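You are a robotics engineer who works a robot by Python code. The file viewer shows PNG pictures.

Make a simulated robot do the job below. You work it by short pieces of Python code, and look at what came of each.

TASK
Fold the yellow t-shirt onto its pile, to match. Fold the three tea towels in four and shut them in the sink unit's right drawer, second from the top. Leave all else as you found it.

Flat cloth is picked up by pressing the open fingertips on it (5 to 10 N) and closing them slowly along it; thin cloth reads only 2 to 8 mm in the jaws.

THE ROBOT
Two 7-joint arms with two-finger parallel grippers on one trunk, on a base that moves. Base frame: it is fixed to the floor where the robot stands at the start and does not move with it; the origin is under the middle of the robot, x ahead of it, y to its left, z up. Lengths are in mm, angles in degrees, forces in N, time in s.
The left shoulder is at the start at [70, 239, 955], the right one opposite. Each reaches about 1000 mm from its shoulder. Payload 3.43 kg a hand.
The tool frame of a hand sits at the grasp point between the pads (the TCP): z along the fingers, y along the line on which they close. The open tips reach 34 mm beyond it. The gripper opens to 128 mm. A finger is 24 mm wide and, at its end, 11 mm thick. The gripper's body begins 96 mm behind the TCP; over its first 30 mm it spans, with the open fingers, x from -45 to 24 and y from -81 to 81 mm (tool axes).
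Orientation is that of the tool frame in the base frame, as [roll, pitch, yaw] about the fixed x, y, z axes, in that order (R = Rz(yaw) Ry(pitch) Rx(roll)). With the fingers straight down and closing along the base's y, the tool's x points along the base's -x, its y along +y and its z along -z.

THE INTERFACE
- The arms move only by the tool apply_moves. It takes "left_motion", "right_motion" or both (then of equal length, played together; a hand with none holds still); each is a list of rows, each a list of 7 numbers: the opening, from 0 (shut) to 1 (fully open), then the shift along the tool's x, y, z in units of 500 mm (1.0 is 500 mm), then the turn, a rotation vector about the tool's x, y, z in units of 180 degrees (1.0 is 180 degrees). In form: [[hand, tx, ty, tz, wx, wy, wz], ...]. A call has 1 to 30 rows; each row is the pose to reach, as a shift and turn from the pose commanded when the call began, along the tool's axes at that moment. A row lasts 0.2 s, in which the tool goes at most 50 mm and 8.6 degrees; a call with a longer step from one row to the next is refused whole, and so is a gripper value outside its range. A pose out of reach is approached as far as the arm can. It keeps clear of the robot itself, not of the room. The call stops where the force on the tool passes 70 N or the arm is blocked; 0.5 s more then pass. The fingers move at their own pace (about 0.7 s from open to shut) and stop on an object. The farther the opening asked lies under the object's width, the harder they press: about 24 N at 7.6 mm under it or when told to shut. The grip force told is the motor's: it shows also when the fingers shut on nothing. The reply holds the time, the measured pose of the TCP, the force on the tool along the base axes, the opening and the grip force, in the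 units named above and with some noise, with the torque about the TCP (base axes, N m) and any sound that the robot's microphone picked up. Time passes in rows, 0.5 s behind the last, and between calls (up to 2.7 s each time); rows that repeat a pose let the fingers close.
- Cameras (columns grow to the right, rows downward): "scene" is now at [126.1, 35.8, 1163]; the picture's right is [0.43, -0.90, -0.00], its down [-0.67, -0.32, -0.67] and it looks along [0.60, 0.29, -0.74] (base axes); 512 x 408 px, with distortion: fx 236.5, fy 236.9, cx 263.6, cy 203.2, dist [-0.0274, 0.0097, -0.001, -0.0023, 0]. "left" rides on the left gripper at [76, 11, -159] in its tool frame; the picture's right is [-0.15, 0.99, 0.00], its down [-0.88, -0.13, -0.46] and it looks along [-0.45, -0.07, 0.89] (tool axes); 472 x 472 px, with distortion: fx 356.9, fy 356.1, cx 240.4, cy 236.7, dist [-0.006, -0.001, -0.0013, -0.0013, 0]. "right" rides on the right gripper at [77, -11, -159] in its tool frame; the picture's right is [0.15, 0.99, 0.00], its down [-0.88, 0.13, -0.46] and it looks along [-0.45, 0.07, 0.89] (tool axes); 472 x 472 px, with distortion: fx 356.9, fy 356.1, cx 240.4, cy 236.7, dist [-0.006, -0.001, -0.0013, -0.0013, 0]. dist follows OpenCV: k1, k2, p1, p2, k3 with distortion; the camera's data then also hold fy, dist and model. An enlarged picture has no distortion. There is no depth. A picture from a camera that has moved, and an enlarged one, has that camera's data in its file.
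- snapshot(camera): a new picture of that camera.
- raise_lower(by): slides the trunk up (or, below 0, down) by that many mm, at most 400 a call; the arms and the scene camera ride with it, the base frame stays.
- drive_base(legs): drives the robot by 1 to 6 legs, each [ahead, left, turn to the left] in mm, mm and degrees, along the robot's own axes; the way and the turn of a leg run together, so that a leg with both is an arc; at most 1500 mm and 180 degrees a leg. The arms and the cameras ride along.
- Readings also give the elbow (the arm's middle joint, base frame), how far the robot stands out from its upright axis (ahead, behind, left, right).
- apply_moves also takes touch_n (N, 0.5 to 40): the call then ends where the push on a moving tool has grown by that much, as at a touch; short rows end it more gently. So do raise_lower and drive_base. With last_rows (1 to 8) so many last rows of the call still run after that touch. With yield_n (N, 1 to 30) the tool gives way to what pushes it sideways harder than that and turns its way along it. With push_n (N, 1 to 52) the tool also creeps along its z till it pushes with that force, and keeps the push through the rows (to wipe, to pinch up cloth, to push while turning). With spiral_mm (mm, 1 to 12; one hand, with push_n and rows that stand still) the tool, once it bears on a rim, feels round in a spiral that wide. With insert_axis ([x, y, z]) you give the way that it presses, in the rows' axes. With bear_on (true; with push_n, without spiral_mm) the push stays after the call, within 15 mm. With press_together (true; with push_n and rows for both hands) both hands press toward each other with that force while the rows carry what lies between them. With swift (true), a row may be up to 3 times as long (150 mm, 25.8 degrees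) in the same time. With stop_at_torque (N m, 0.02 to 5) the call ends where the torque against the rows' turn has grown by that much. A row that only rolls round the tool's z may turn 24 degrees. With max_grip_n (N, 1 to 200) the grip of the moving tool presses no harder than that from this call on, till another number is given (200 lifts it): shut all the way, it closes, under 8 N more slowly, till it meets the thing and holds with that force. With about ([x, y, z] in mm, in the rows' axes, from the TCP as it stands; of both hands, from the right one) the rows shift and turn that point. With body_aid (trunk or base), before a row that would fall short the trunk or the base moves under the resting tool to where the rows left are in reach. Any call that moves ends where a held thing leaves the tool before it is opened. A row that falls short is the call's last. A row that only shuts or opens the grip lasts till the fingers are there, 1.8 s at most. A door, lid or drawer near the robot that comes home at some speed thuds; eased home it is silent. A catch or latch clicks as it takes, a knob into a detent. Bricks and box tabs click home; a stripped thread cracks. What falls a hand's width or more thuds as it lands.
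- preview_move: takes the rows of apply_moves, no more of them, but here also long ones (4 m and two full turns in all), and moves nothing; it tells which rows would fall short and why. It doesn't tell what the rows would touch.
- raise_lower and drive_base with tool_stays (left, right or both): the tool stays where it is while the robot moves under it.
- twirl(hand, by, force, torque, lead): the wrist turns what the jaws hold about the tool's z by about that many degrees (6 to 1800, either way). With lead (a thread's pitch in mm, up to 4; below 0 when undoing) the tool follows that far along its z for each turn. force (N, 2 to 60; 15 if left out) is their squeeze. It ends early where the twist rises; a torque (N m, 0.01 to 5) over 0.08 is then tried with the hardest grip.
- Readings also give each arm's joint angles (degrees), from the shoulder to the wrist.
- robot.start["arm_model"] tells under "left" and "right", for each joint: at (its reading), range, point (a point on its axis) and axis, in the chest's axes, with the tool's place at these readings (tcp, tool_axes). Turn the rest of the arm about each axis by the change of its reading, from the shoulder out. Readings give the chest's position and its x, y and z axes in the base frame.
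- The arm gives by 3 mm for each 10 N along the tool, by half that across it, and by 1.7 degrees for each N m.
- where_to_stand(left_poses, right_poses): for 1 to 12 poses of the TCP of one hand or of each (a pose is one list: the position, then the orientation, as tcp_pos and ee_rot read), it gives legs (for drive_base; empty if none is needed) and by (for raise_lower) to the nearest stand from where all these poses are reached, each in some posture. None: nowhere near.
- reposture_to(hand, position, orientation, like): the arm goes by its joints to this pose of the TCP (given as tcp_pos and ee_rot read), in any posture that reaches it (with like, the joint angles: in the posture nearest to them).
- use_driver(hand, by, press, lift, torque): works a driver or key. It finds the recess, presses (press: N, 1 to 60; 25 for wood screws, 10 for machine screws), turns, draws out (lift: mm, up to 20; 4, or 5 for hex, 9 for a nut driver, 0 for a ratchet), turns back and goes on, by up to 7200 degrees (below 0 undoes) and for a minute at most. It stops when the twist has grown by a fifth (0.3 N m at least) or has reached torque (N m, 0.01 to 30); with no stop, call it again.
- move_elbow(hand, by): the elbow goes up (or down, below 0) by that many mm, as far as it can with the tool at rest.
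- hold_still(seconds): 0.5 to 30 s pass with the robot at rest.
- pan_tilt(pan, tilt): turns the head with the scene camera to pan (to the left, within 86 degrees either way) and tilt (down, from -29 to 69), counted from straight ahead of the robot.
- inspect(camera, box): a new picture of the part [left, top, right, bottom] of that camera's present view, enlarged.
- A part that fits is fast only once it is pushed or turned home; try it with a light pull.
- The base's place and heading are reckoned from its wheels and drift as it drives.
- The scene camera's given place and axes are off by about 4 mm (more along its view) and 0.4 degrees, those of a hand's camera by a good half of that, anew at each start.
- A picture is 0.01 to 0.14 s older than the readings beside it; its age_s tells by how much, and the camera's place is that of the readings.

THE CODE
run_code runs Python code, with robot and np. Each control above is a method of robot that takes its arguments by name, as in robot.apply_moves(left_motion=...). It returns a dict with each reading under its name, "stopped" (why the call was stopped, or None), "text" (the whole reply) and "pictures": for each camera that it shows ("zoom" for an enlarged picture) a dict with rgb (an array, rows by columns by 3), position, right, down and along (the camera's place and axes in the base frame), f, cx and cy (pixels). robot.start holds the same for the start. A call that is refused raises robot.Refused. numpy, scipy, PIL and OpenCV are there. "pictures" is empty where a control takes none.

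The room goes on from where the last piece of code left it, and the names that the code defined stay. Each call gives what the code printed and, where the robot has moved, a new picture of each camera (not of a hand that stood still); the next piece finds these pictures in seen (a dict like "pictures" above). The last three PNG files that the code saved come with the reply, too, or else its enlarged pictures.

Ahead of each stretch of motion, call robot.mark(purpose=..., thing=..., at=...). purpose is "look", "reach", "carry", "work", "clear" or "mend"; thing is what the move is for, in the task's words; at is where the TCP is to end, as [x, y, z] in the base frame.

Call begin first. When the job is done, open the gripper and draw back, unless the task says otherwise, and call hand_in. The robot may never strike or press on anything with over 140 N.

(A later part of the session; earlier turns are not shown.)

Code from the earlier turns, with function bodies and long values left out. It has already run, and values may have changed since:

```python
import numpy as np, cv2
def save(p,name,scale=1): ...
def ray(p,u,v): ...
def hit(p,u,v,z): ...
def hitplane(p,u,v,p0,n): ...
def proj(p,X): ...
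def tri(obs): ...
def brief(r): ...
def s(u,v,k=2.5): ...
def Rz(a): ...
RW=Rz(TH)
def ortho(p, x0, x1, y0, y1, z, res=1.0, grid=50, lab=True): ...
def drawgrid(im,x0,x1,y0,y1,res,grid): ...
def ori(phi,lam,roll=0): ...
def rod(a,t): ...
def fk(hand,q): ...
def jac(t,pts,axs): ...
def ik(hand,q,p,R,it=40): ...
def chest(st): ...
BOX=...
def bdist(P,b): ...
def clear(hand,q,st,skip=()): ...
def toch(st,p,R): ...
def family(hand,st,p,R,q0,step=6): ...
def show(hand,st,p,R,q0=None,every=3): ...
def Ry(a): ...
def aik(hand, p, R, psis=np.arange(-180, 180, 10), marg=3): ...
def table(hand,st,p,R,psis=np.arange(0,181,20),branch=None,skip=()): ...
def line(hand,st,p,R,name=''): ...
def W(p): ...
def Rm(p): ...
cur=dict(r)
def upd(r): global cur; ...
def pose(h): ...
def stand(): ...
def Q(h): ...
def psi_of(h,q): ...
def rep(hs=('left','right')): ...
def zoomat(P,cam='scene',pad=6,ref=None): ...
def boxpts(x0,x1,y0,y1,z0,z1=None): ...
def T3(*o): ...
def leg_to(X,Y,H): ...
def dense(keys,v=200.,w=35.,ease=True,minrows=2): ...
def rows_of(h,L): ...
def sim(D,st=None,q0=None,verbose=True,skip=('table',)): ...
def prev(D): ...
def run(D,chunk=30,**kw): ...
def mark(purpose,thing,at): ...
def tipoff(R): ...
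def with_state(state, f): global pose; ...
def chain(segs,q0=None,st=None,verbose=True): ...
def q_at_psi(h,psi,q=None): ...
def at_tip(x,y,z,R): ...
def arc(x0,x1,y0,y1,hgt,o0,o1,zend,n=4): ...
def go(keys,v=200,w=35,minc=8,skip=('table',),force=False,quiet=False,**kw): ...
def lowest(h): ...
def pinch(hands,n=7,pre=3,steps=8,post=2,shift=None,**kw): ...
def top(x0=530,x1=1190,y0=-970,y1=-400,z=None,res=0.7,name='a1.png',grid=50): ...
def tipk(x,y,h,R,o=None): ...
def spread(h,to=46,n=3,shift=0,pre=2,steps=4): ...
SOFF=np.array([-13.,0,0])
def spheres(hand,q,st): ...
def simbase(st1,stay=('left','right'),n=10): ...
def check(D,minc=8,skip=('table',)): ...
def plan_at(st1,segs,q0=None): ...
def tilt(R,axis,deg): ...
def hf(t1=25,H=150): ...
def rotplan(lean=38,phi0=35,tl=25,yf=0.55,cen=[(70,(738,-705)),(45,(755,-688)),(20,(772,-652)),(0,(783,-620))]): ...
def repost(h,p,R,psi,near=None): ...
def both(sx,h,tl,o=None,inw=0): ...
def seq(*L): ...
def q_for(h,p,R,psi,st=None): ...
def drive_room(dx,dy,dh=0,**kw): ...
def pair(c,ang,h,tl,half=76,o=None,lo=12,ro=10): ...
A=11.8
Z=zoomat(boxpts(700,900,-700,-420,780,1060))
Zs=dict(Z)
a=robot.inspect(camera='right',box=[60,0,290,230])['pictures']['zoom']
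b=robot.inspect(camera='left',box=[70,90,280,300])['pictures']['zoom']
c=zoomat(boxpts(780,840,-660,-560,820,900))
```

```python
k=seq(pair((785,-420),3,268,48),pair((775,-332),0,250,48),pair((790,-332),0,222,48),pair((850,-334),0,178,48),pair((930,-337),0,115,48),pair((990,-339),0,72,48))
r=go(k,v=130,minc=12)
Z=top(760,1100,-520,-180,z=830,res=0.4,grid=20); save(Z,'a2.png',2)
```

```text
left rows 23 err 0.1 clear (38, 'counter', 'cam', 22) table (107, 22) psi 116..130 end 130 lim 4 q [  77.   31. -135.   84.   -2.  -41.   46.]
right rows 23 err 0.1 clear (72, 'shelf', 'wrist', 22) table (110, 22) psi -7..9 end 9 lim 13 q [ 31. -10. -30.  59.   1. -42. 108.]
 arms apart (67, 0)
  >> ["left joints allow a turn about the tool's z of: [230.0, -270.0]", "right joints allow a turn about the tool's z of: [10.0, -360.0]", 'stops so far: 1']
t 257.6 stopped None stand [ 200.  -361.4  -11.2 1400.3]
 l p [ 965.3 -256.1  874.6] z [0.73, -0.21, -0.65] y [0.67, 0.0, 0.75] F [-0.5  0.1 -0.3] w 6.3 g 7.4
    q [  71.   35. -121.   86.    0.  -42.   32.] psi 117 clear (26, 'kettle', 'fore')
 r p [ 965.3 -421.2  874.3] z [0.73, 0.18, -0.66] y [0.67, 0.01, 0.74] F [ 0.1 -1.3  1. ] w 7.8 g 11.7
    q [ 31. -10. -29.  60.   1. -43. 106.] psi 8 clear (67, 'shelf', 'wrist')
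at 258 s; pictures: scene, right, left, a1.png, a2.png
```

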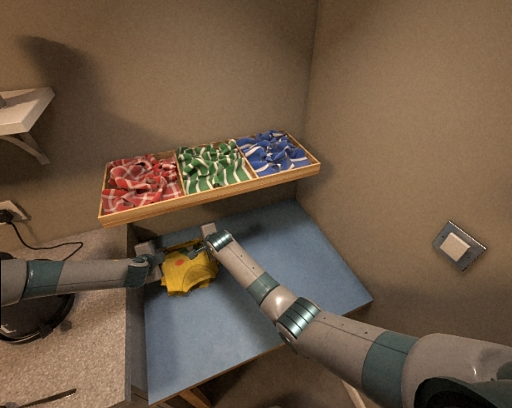

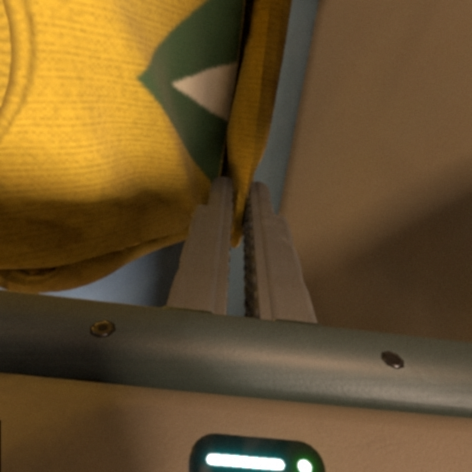

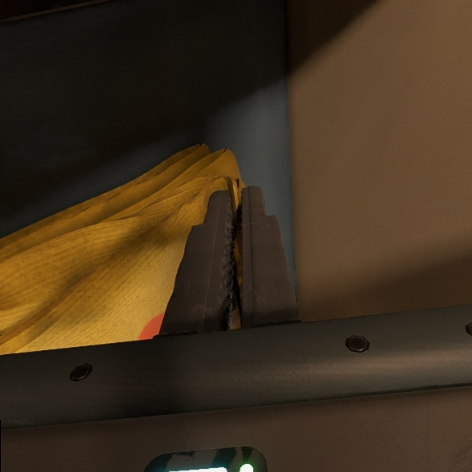

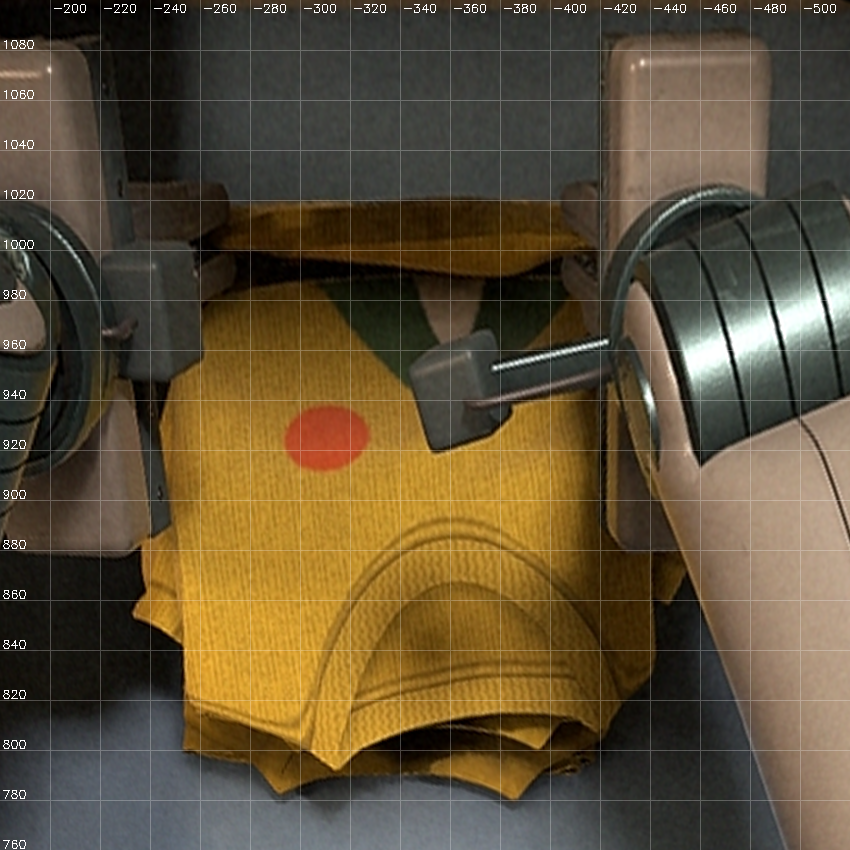

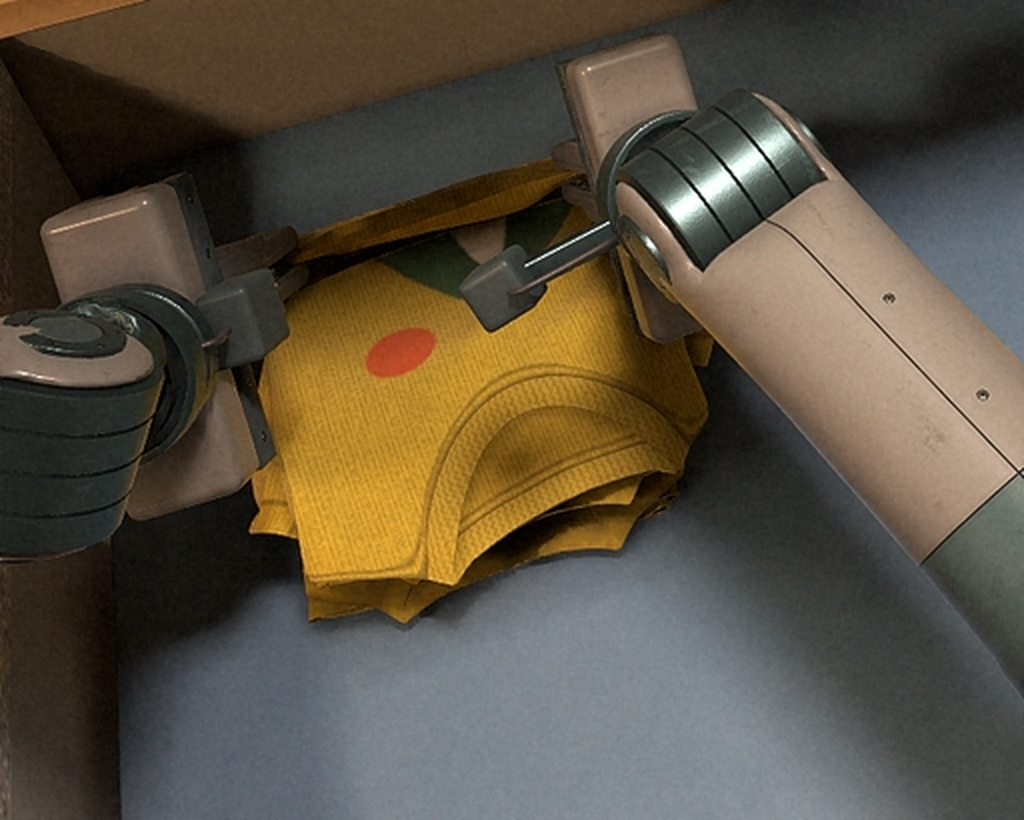

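```python
BOX['kettle']=([768,55,900],[930,150,1160]); BOX['kettle2']=([800,20,900],[895,185,1160])
r=go(seq(pair((1004,-336),0,63,46)),v=50,minc=12,quiet=True)
mark('clear','the yellow t-shirt',(800,-500,930))
k=seq(pair((1013,-336),0,73,46,o=32),pair((1032,-336),0,74,46,o=34),pair((1020,-336),0,105,48,o=34),pair((930,-345),0,140,46,o=30,half=90))
r=go(k,v=90,minc=10)
Z=top(760,1100,-520,-180,z=830,res=0.4,grid=20); save(Z,'a2.png',2)
```

```text
>> ["left joints allow a turn about the tool's z of: [230.0, -280.0]", "right joints allow a turn about the tool's z of: [10.0, -360.0]", 'stops so far: 1']
left rows 13 err 0.1 clear (23, 'khandle', 'fore', 3) table (105, 0) psi 117..120 end 117 lim 23 q [  78.   42. -124.  104.    6.  -51.   29.]
right rows 13 err 0.1 clear (28, 'shelf', 'wrist', 5) table (108, 0) psi 13..20 end 19 lim 13 q [ 28.  -0. -38.  85.   5. -62. 116.]
 arms apart (66, 0)
  >> ["left joints allow a turn about the tool's z of: [220.0, -270.0]", "right joints allow a turn about the tool's z of: [10.0, -360.0]", 'stops so far: 1']
t 262.0 stopped None stand [ 199.6 -361.3  -11.2 1399.7]
 l p [ 906.8 -247.6  943.2] z [0.7, -0.21, -0.68] y [0.69, -0.0, 0.72] F [ 0.7 -0.  -0.7] w 30.0 g 0.1
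    q [  78.   43. -123.  105.    6.  -51.   28.] psi 116 clear (44, 'khandle', 'cam')
 r p [ 907.2 -441.5  942.2] z [0.71, 0.18, -0.68] y [0.69, -0.0, 0.72] F [ 1.4 -1.8  0.8] w 30.4 g 0.0
    q [ 24.  -6. -29.  85.   2. -62. 106.] psi 7 clear (54, 'shelf', 'body')
at 262 s; pictures: scene, right, left, a1.png, a2.png
```

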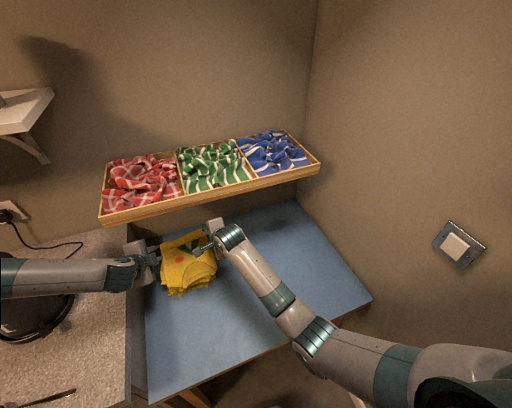

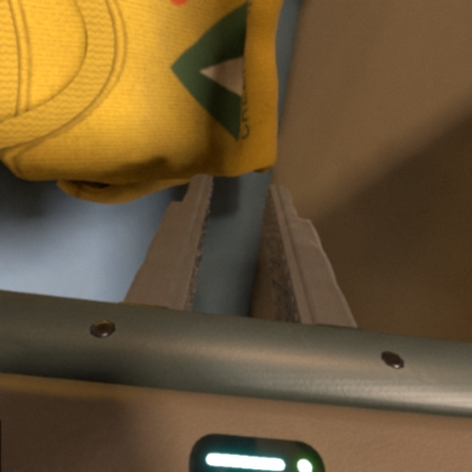

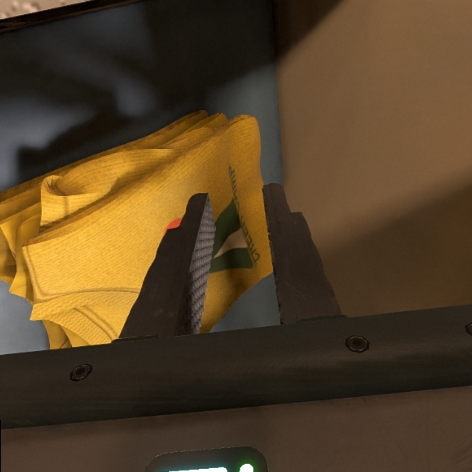

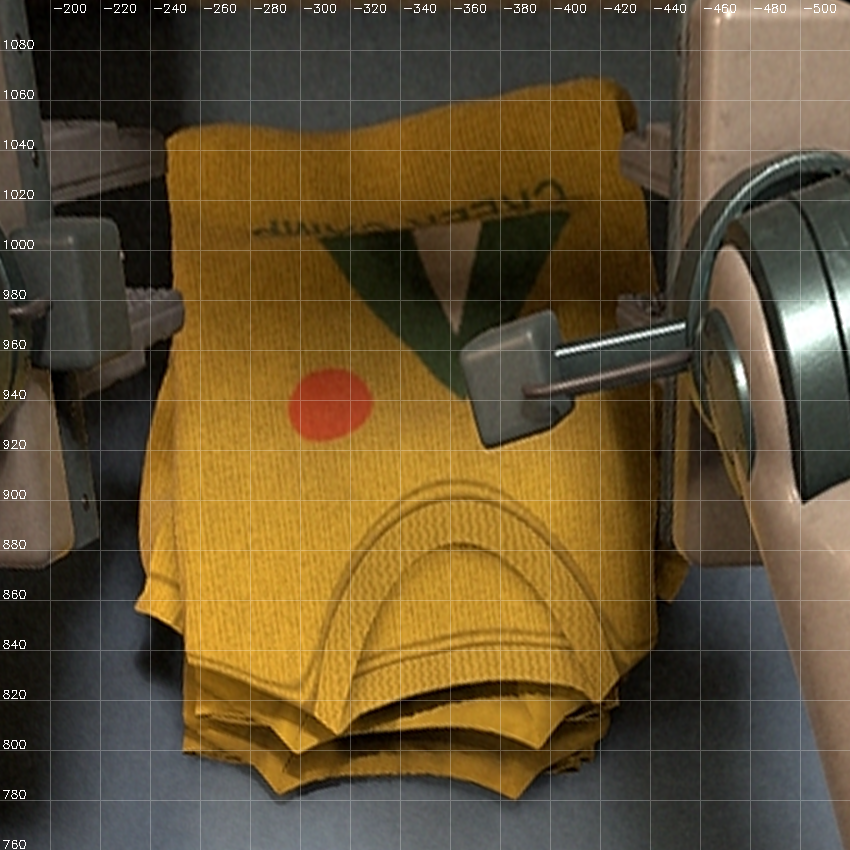

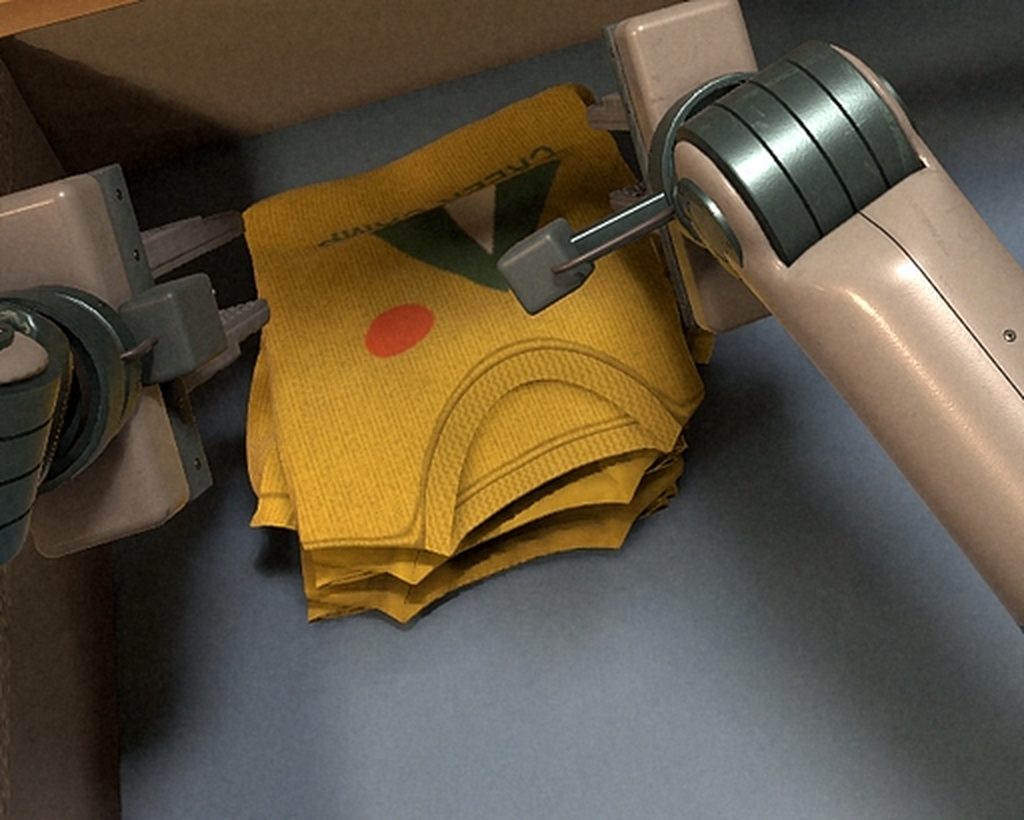

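```python
r=robot.snapshot(camera="scene"); ps=r['pictures']['scene']; save(ps,'sc.png',2)
z=top(760,1120,-500,-180,z=825,res=0.4,name='top.png',grid=20)
pl=robot.snapshot(camera="left")['pictures']['left']; pr=robot.snapshot(camera="right")['pictures']['right']
from PIL import Image
Image.fromarray(np.hstack([pl['rgb'],pr['rgb']])).resize((1888,944)).save('hands.png')
print(stand(), pose('left'), pose('right'))
import inspect as _i
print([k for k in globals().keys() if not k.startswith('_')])
```

```text
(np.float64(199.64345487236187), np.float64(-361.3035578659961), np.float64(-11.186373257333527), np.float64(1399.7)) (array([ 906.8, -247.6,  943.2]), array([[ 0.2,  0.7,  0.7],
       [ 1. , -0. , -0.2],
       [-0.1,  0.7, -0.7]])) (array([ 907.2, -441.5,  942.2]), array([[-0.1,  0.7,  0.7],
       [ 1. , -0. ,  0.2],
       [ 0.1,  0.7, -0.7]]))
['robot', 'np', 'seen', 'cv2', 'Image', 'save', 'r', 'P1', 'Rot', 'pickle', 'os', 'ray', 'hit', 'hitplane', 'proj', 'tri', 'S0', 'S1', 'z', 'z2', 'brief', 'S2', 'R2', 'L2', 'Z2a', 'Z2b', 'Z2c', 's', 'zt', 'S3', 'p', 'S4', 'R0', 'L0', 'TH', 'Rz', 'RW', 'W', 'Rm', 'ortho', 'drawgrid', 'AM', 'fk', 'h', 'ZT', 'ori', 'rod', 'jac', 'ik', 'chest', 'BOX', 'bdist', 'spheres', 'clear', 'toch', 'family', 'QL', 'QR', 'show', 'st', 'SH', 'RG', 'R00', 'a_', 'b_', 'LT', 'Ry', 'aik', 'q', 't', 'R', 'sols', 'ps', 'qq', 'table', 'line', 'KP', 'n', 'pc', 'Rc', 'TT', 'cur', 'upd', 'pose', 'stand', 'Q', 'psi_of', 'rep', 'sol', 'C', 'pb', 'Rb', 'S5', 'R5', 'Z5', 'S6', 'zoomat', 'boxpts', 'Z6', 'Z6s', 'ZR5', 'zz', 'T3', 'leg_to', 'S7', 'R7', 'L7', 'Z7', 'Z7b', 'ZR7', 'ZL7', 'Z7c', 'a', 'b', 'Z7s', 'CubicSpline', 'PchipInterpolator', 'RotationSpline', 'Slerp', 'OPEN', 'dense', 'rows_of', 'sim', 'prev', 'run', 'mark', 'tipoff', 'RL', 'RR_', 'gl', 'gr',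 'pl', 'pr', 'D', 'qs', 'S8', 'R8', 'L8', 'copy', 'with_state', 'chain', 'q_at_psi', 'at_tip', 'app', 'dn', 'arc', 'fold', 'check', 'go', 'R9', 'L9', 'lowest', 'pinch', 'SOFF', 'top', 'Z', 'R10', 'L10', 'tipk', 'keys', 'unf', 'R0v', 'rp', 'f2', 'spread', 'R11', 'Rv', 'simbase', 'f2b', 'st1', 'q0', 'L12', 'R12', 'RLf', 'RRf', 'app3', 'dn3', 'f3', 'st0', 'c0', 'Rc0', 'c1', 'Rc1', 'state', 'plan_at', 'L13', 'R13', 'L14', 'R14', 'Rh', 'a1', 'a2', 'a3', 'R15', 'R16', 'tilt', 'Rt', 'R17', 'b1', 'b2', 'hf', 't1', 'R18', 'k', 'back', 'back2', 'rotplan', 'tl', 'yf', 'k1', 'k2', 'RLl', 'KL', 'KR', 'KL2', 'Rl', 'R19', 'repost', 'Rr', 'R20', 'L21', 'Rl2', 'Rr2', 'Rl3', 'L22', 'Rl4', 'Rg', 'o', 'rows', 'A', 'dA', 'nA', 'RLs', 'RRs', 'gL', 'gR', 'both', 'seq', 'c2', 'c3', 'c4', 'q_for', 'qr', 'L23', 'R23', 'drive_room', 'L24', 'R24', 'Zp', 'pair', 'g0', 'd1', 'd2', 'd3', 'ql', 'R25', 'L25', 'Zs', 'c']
at 262 s; pictures: sc.png, top.png, hands.png
```

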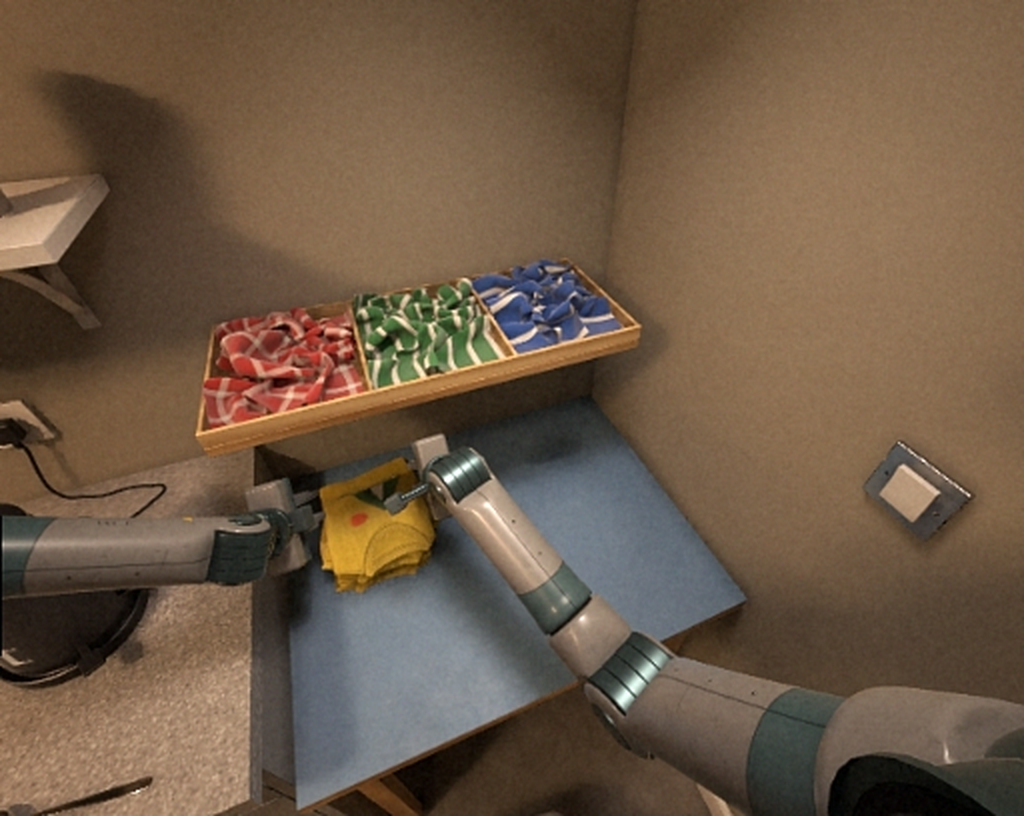

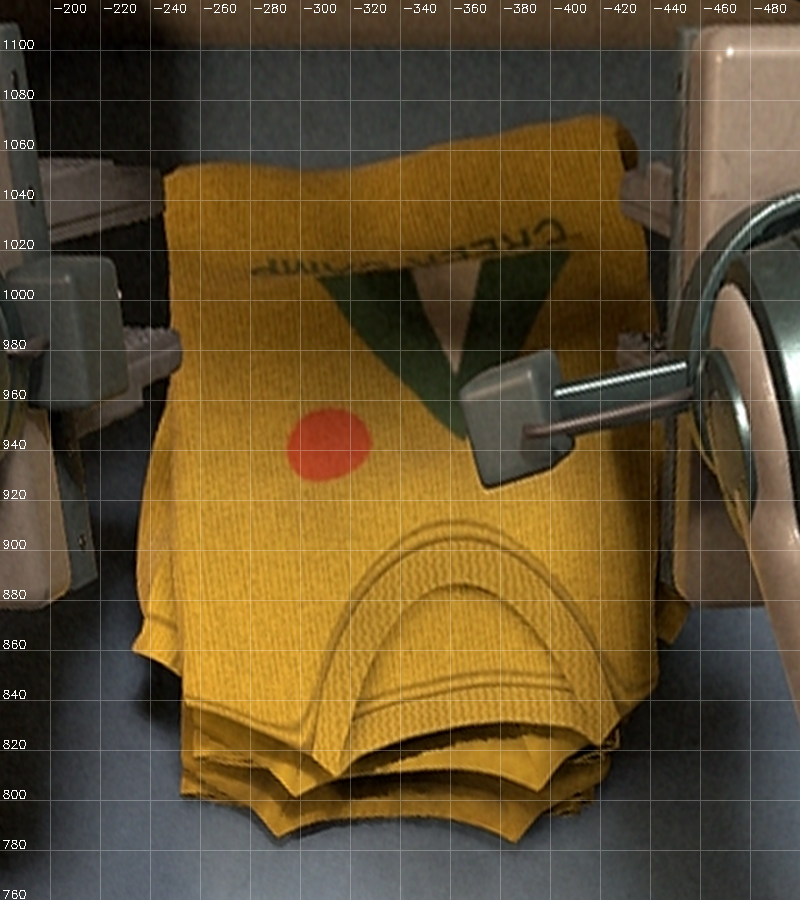

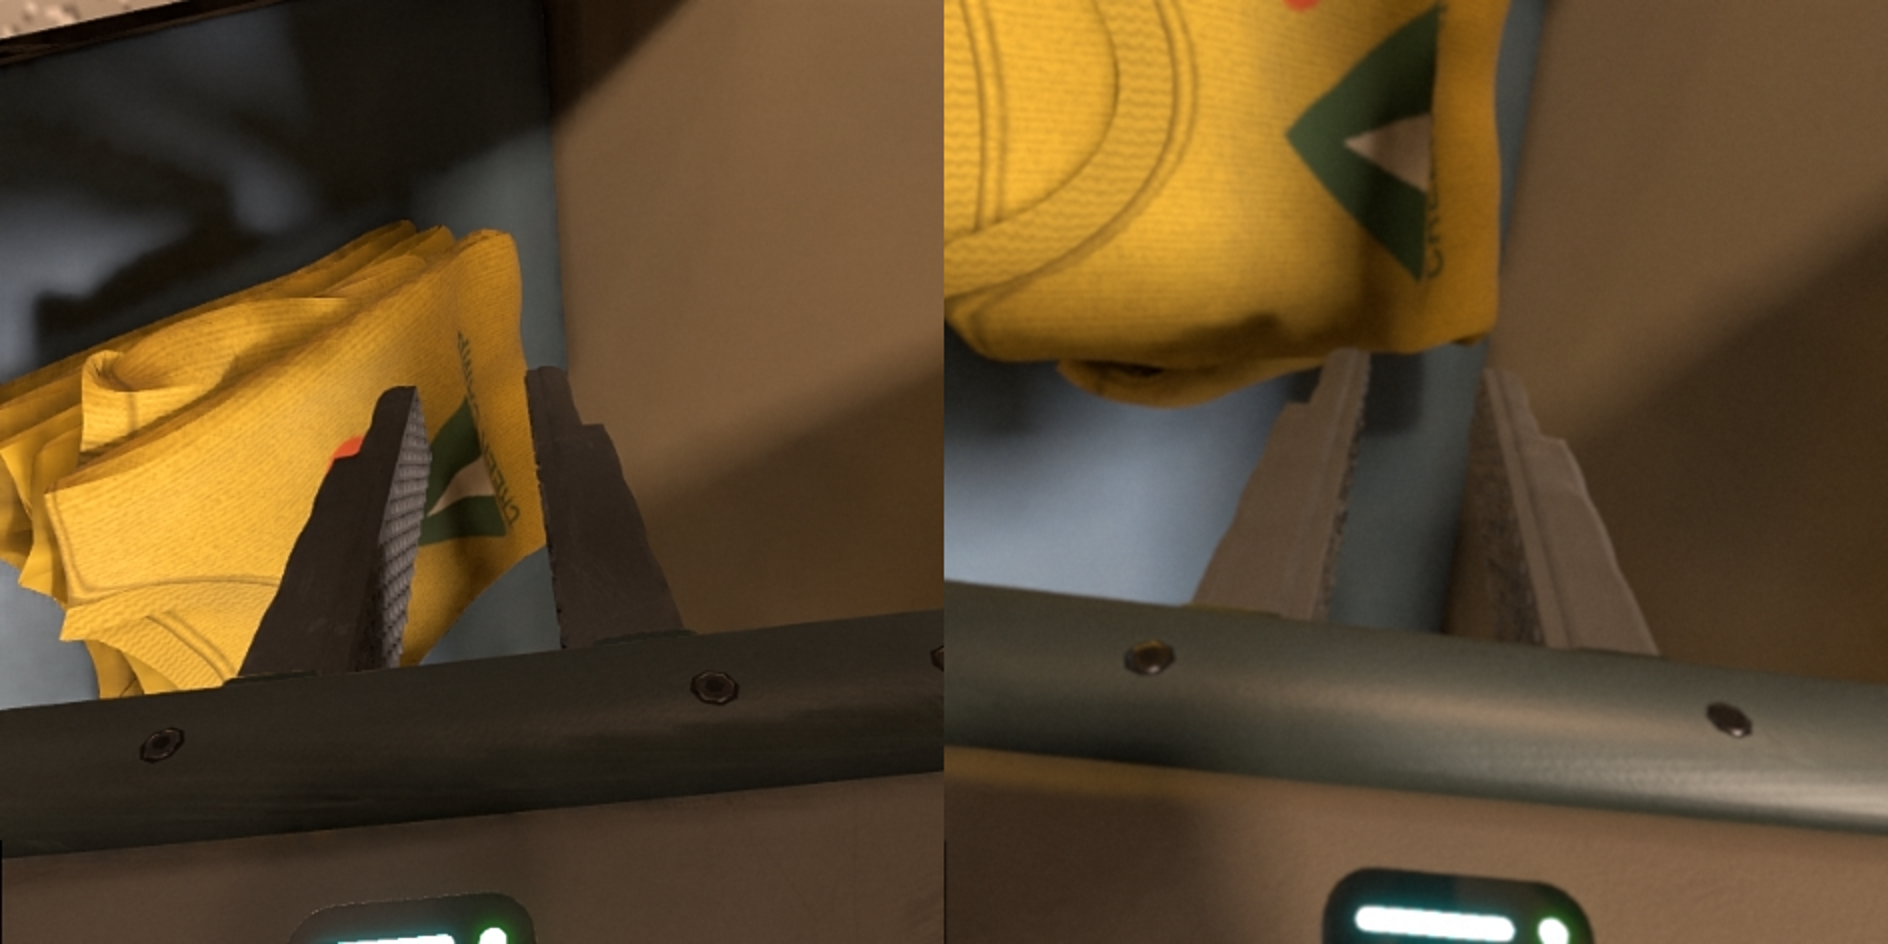

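```python
Zs=zoomat(boxpts(790,1070,-470,-220,780,860)); save(Zs,'a1.png',1)
ZL=robot.inspect(camera='left',box=[0,90,290,380])['pictures']['zoom']; save(ZL,'a2.png',1)
ZR=robot.inspect(camera='right',box=[0,0,300,230])['pictures']['zoom']; save(ZR,'a3.png',1)
print(Zs['rgb'].shape,ZL['rgb'].shape,ZR['rgb'].shape)
```

```text
(410, 512, 3) (472, 472, 3) (472, 472, 3)
at 262 s; pictures: a1.png, a2.png, a3.png
```

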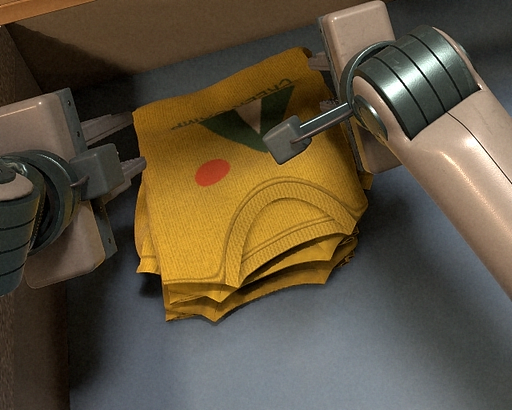

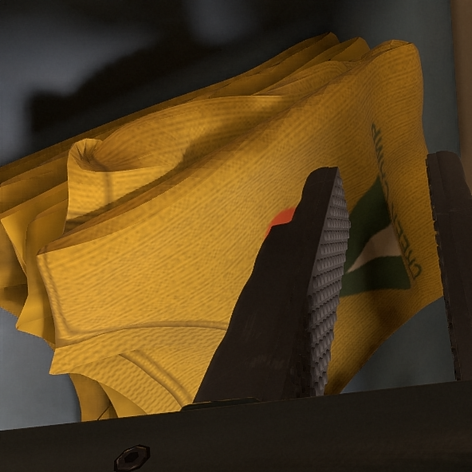

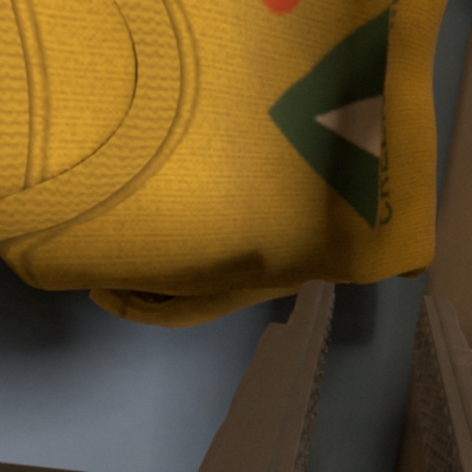

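```python
print('backL',T3((Zs,134,112),(ZL,402,42)))
print('P',T3((Zs,172,127),(ZL,374,126)))
print('shoulderL',T3((Zs,168,283),(ZL,38,255)))
print('collarL',T3((Zs,233,287),(ZL,50,373)))
print('hemL',T3((Zs,137,271),(ZL,70,150)))
print('backR',T3((Zs,300,48),(ZR,435,255)))
print('triR',T3((Zs,294,88),(ZR,378,228)))
print('triR LR',T3((ZL,410,288),(ZR,378,228)))
print('hemR',T3((Zs,370,190),(ZR,92,296)))
```

```text
backL ([1036.4, -252.8, 842.6], [6.5, 6.5])
P ([1001.5, -285.5, 845.4], [5.1, 5.1])
shoulderL ([836.5, -258.0, 838.8], [5.2, 5.2])
collarL ([815.5, -309.2, 831.6], [4.6, 4.6])
hemL ([865.4, -232.5, 829.9], [4.8, 4.8])
backR ([1072.7, -421.2, 836.5], [3.8, 3.8])
triR ([1026.6, -406.3, 827.4], [1.0, 1.0])
triR LR ([999.0, -403.9, 849.6], [2.3, 2.3])
hemR ([869.9, -445.6, 827.4], [3.7, 3.7])
at 262 s; pictures: none, as the robot has not moved
```

```python
TZ={}
for nm,(y0,y1),f in (('red',(-400,-165),'a1.png'),('green',(-625,-390),'a2.png'),('blue',(-850,-612),'a3.png')):
    TZ[nm]=zoomat(boxpts(878,1165,y0,y1,1160,1200),pad=2); save(TZ[nm],f,2)
print({k:v['rgb'].shape for k,v in TZ.items()}, Rm(TZ['red']['position']))
```

```text
{'red': (410, 512, 3), 'green': (410, 512, 3), 'blue': (410, 512, 3)} [ 327.4 -404.  1616.3]
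at 262 s; pictures: a1.png, a2.png, a3.png
```

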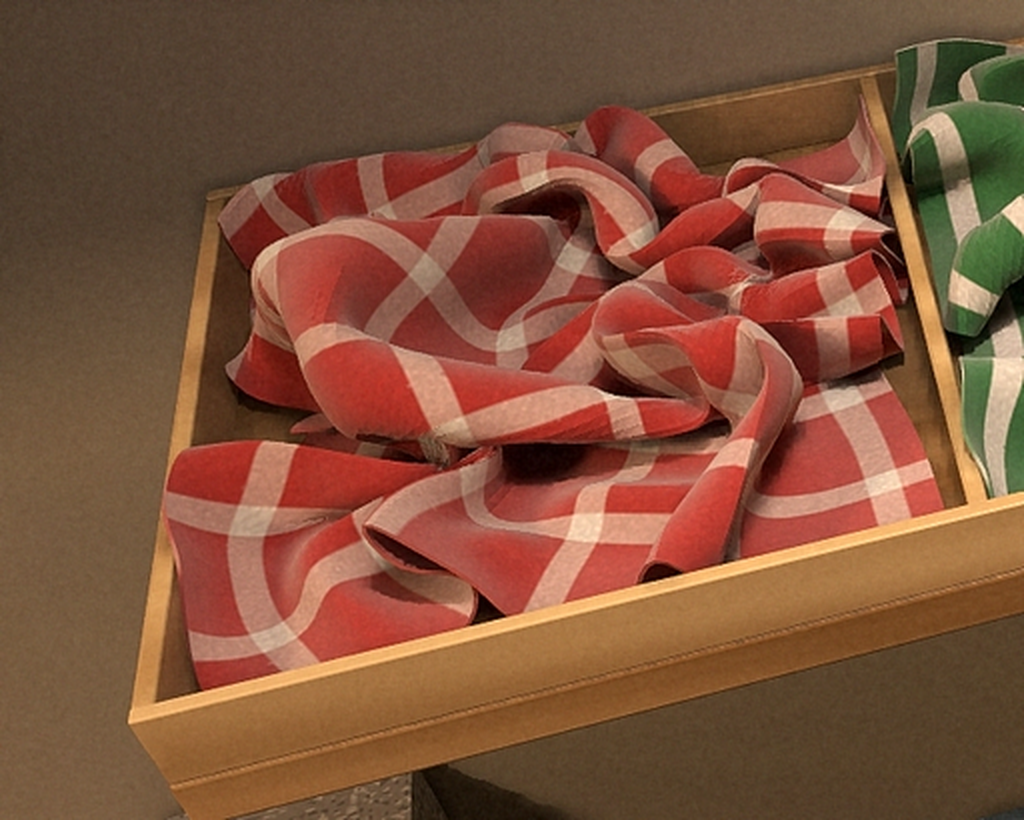

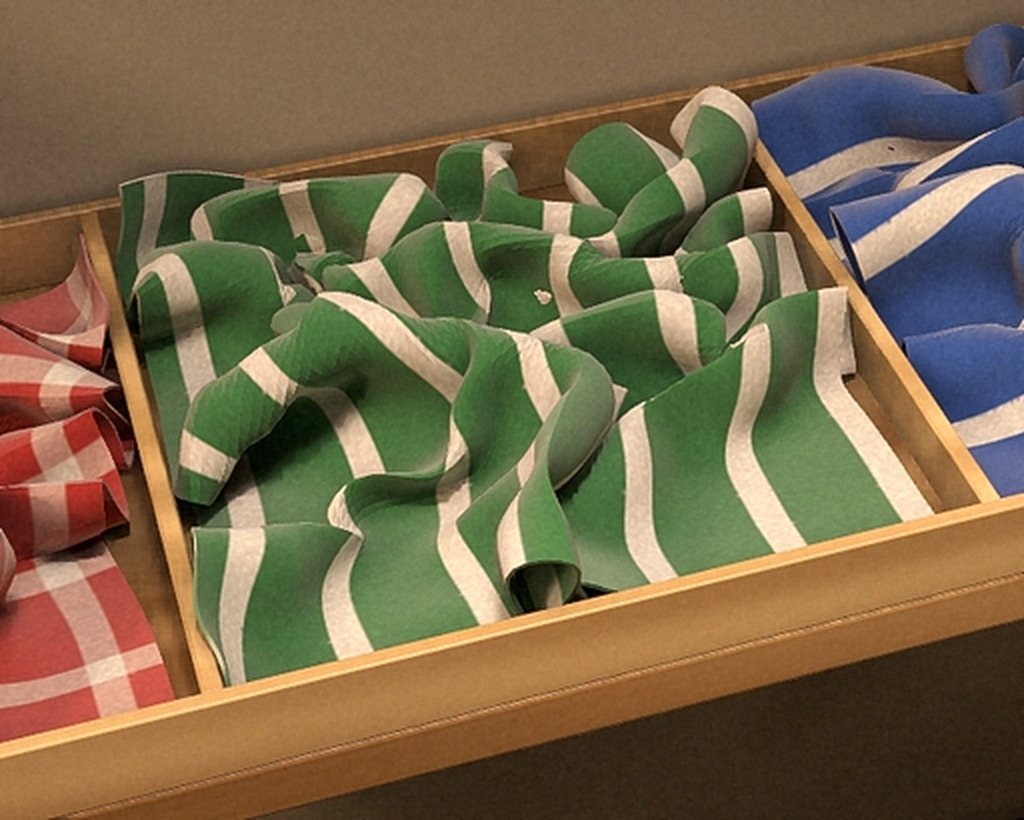

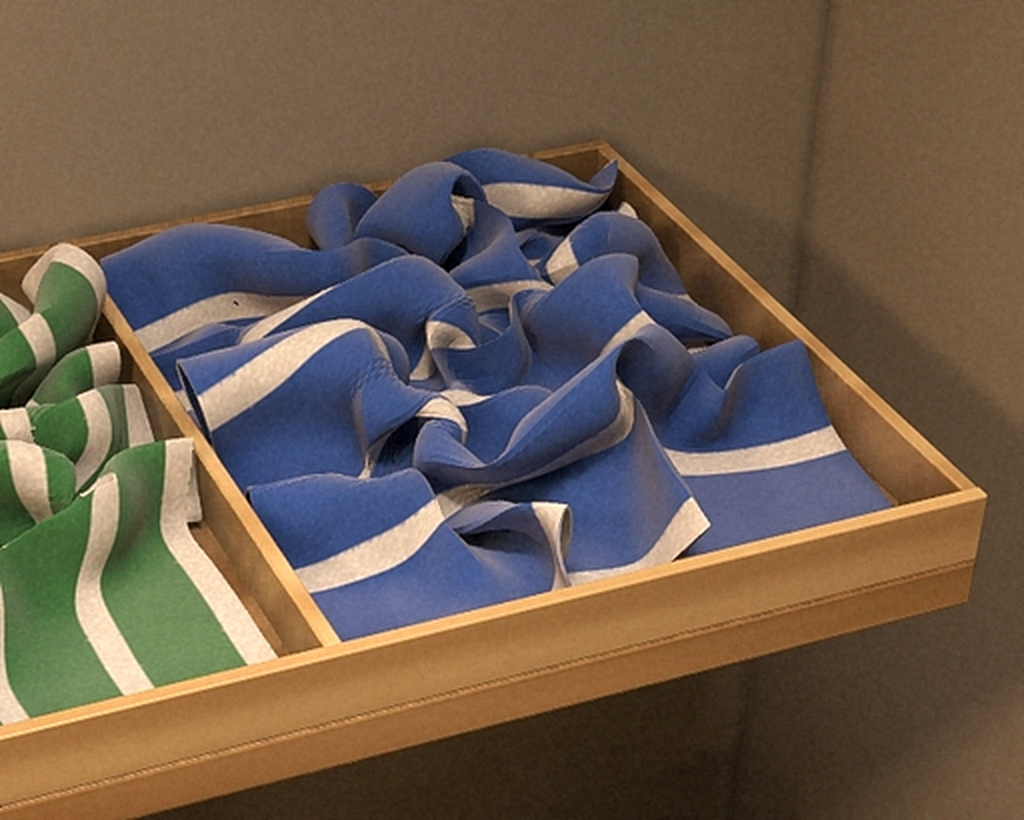

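```python
print(robot.start['text'][:2500]); print('-----'); print(cur['text'])
G=TZ['green']
for uv in [(660,578),(790,548),(915,512),(235,680),(355,652),(490,618),(945,508)]:
    print(uv,(Rm(hit(G,*s(*uv,2),1160))+SOFF).round(0))
Rd=TZ['red']
for uv in [(895,520),(940,505),(880,485),(840,400),(930,470),(205,688),(290,660),(545,605)]:
    print(uv,(Rm(hit(Rd,*s(*uv,2),1160))+SOFF).round(0))
```

```text
time: 0.0
left_tcp_pos: [407.4, 326.2, 772.1]
left_ee_rot: [-179.9, -0.2, 180.0]
left_wrist_force: [0.0, 0.0, 0.0]
left_ft_torque: [0.0, 0.0, 0.0]
left_width: 128.1
left_grasp_force: 0.0
left_joint angles: [77.8, 66.8, -64.1, 137.3, 97.6, -103.4, 70.4]
left_elbow: [264.0, 621.9, 928.0]
right_tcp_pos: [361.3, -19.0, 807.9]
right_ee_rot: [180.0, -0.1, -180.0]
right_wrist_force: [0.0, 0.0, 0.0]
right_ft_torque: [0.0, 0.0, 0.0]
right_width: 128.1
right_grasp_force: 0.1
right_joint angles: [95.1, 16.3, -77.6, 133.3, -77.0, 96.6, -61.7]
right_elbow: [488.0, -329.0, 1000.0]
trunk travel left (down, up): [-435.0, 505.0]
robot x, y, heading: [2.0, -0.9, -0.2]
stands out: [570.0, 300.0, 700.0, 410.0]
chest position: [3.3, 1.3, 954.9]
chest axes: [[1.0, 0.0, -0.0034], [0.0, 1.0, -0.0014], [0.0034, 0.0014, 1.0]]
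head pan, tilt: [25.4, 47.8]
-----
time: 262.0
left_tcp_pos: [938.5, -53.6, 943.2]
left_ee_rot: [133.2, 8.2, 93.0]
left_wrist_force: [0.7, 0.1, -0.7]
left_ft_torque: [-0.06, 0.05, 0.0]
left_width: 30.0
left_grasp_force: 0.1
left_joint angles: [78.1, 42.7, -123.0, 105.1, 6.0, -51.2, 27.8]
left_elbow: [651.0, 201.0, 1314.0]
right_tcp_pos: [979.2, -243.2, 942.2]
right_ee_rot: [133.4, -7.2, 109.2]
right_wrist_force: [1.8, -1.5, 0.8]
right_ft_torque: [0.11, 0.31, 0.24]
right_width: 30.4
right_grasp_force: 0.0
right_joint angles: [24.3, -6.0, -28.6, 85.3, 2.2, -62.3, 105.9]
right_elbow: [538.0, -489.0, 1025.0]
left joints allow a turn about the tool's z of: [220.0, -270.0]
right joints allow a turn about the tool's z of: [10.0, -360.0]
trunk travel left (down, up): [-881.0, 59.0]
robot x, y, heading: [262.3, -315.0, 0.9]
stands out: [760.0, 300.0, 600.0, 300.0]
chest position: [270.4, -311.9, 1399.7]
chest axes: [[0.9999, 0.0142, -0.0038], [-0.0142, 0.9999, -0.0014], [0.0038, 0.0015, 1.0]]
head pan, tilt: [-11.9, 42.0]
stops so far: 1
(660, 578) [ 903. -531. 1160.]
(790, 548) [ 902. -571. 1160.]
(915, 512) [ 904. -611. 1160.]
(235, 680) [ 904. -408. 1160.]
(355, 652) [ 903. -442. 1160.]
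(490, 618) [ 904. -481. 1160.]
(945, 508) [ 903. -620. 1160.]
(895, 520) [ 903. -377. 1160.]
(940, 505) [ 905. -391. 1160.]
(880, 485) [ 922. -375. 1160.]
(840, 400) [ 972. -369. 1160.]
(930, 470) [ 924. -390. 1160.]
(205, 688) [ 904. -186. 1160.]
(290, 660) [ 907. -207. 1160.]
(545, 605) [ 904. -276. 1160.]
at 262 s; pictures: none, as the robot has not moved
```

```python
RtL=tilt(ori(-90,9),(0,1,0),-28); RtR=tilt(ori(-90,-8),(0,1,0),-28)
k1={'left':[tipk(900,-218,95,tilt(ori(-90,10),(0,1,0),-34),20),tipk(884,-210,44,RtL,16)],
    'right':[tipk(900,-468,95,tilt(ori(-90,-9),(0,1,0),-34),20),tipk(888,-476,44,RtR,16)]}
k2={'left':[tipk(884,-243,44,RtL,16)],'right':[tipk(888,-447,44,RtR,16)]}
chain([k1,k2]);
```

```text
left rows 6 err 0.1 clear (15, 'khandle', 'cam', 4) table (126, 5) psi 116..125 end 125 lim 16 q [  78.   40. -131.   96.   26.  -37.   21.]
right rows 6 err 0.1 clear (61, 'shelf', 'body', 0) table (129, 5) psi 8..9 end 9 lim 17 q [ 26.  -5. -27.  75.   8. -71. 104.]
 arms apart (106, 0)
left rows 2 err 0.0 clear (28, 'khandle', 'cam', 0) table (126, 1) psi 123..124 end 123 lim 17 q [  77.   37. -130.   96.   27.  -40.   22.]
right rows 2 err 0.0 clear (74, 'shelf', 'wrist', 0) table (129, 1) psi 7..8 end 7 lim 16 q [ 26.  -7. -28.  74.   6. -71. 106.]
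 arms apart (102, 1)
at 262 s; pictures: none, as the robot has not moved
```

```python
RtL=tilt(ori(-90,4),(0,1,0),-28); RtR=tilt(ori(-90,-8),(0,1,0),-28)
k1={'left':[tipk(902,-220,95,tilt(ori(-90,7),(0,1,0),-35),20),tipk(884,-210,44,RtL,16)],
    'right':[tipk(902,-468,95,tilt(ori(-90,-9),(0,1,0),-35),20),tipk(888,-476,44,RtR,16)]}
k2={'left':[tipk(884,-243,44,RtL,16)],'right':[tipk(888,-447,44,RtR,16)]}
mark('reach','yellow t-shirt',k1['left'][-1][0]); go(k1,v=150)
z=top(760,1120,-500,-180,z=825,res=0.4,name='top.png',grid=20)
```

```text
left rows 7 err 0.1 clear (30, 'khandle', 'cam', 3) table (128, 6) psi 116..124 end 124 lim 17 q [  78.   38. -130.   96.   29.  -44.   20.]
right rows 7 err 0.1 clear (61, 'shelf', 'body', 0) table (129, 6) psi 8..9 end 9 lim 17 q [ 26.  -5. -27.  75.   8. -71. 104.]
 arms apart (103, 0)
  >> ["left joints allow a turn about the tool's z of: [210.0, -270.0]", "right joints allow a turn about the tool's z of: [20.0, -360.0]", 'stops so far: 1']
t 263.9 stopped None stand [ 200.1 -361.7  -11.2 1400.6]
 l p [ 867.5 -207.8  854. ] z [0.46, -0.07, -0.88] y [0.89, 0.0, 0.46] F [0.2 0.4 0.3] w 15.8 g 0.1
    q [  76.   40. -126.   97.   30.  -46.   16.] psi 120 clear (31, 'khandle', 'cam')
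 r p [ 871.5 -481.4  853.5] z [0.46, 0.14, -0.88] y [0.89, 0.01, 0.46] F [ 0.3 -1.4  1. ] w 16.4 g 0.1
    q [ 26.  -4. -27.  76.   8. -72. 104.] psi 10 clear (72, 'shelf', 'wrist')
at 264 s; pictures: scene, right, left, top.png
```

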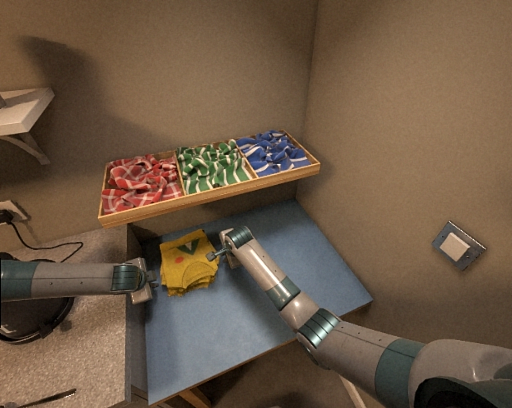

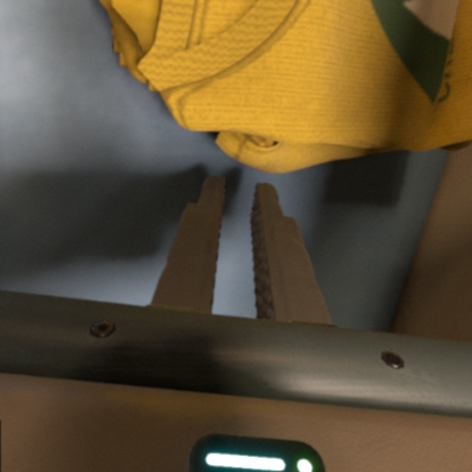

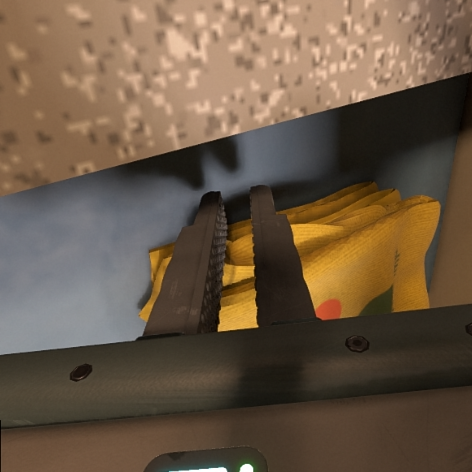

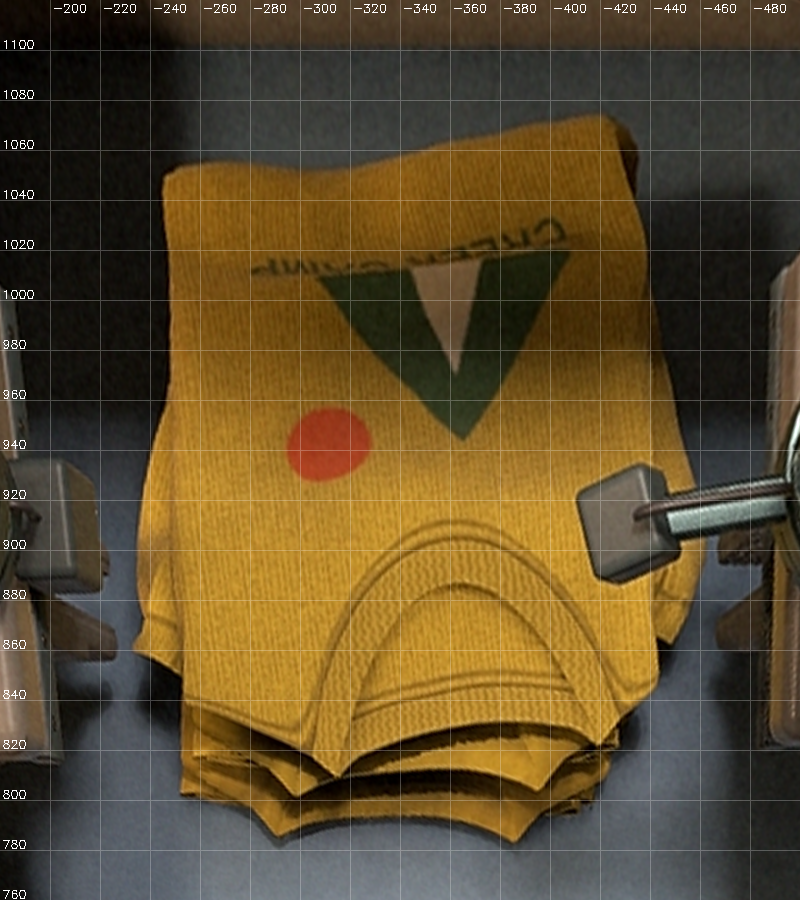

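```python
k2={'left':[tipk(886,-244,43,RtL,16)],'right':[tipk(897,-445,43,RtR,16)]}
mark('work','yellow t-shirt',k2['left'][-1][0]); go(k2,v=45)
z=top(760,1120,-500,-180,z=825,res=0.4,name='top.png',grid=20)
```

```text
left rows 7 err 0.1 clear (32, 'khandle', 'cam', 0) table (127, 6) psi 118..120 end 118 lim 21 q [  75.   36. -125.   95.   31.  -47.   17.]
right rows 7 err 0.1 clear (67, 'shelf', 'wrist', 5) table (128, 6) psi 8..10 end 8 lim 16 q [ 27.  -7. -28.  71.   6. -70. 106.]
 arms apart (81, 6)
  >> ["left joints allow a turn about the tool's z of: [210.0, -260.0]", "right joints allow a turn about the tool's z of: [10.0, -360.0]", 'stops so far: 1']
t 265.8 stopped None stand [ 199.3 -361.4  -11.2 1400.7]
 l p [ 869.8 -236.9  852.7] z [0.47, -0.06, -0.88] y [0.88, -0.0, 0.47] F [-0.7  9.9  1.9] w 15.8 g 0.1
    q [  75.   36. -124.   96.   31.  -49.   17.] psi 118 clear (58, 'khandle', 'cam')
 r p [ 881.5 -454.   853.2] z [0.47, 0.13, -0.88] y [0.88, 0.01, 0.47] F [ -0.4 -10.6   0.9] w 16.6 g 0.0
    q [ 27.  -7. -28.  72.   5. -70. 106.] psi 8 clear (66, 'shelf', 'wrist')
at 266 s; pictures: scene, right, left, top.png
```

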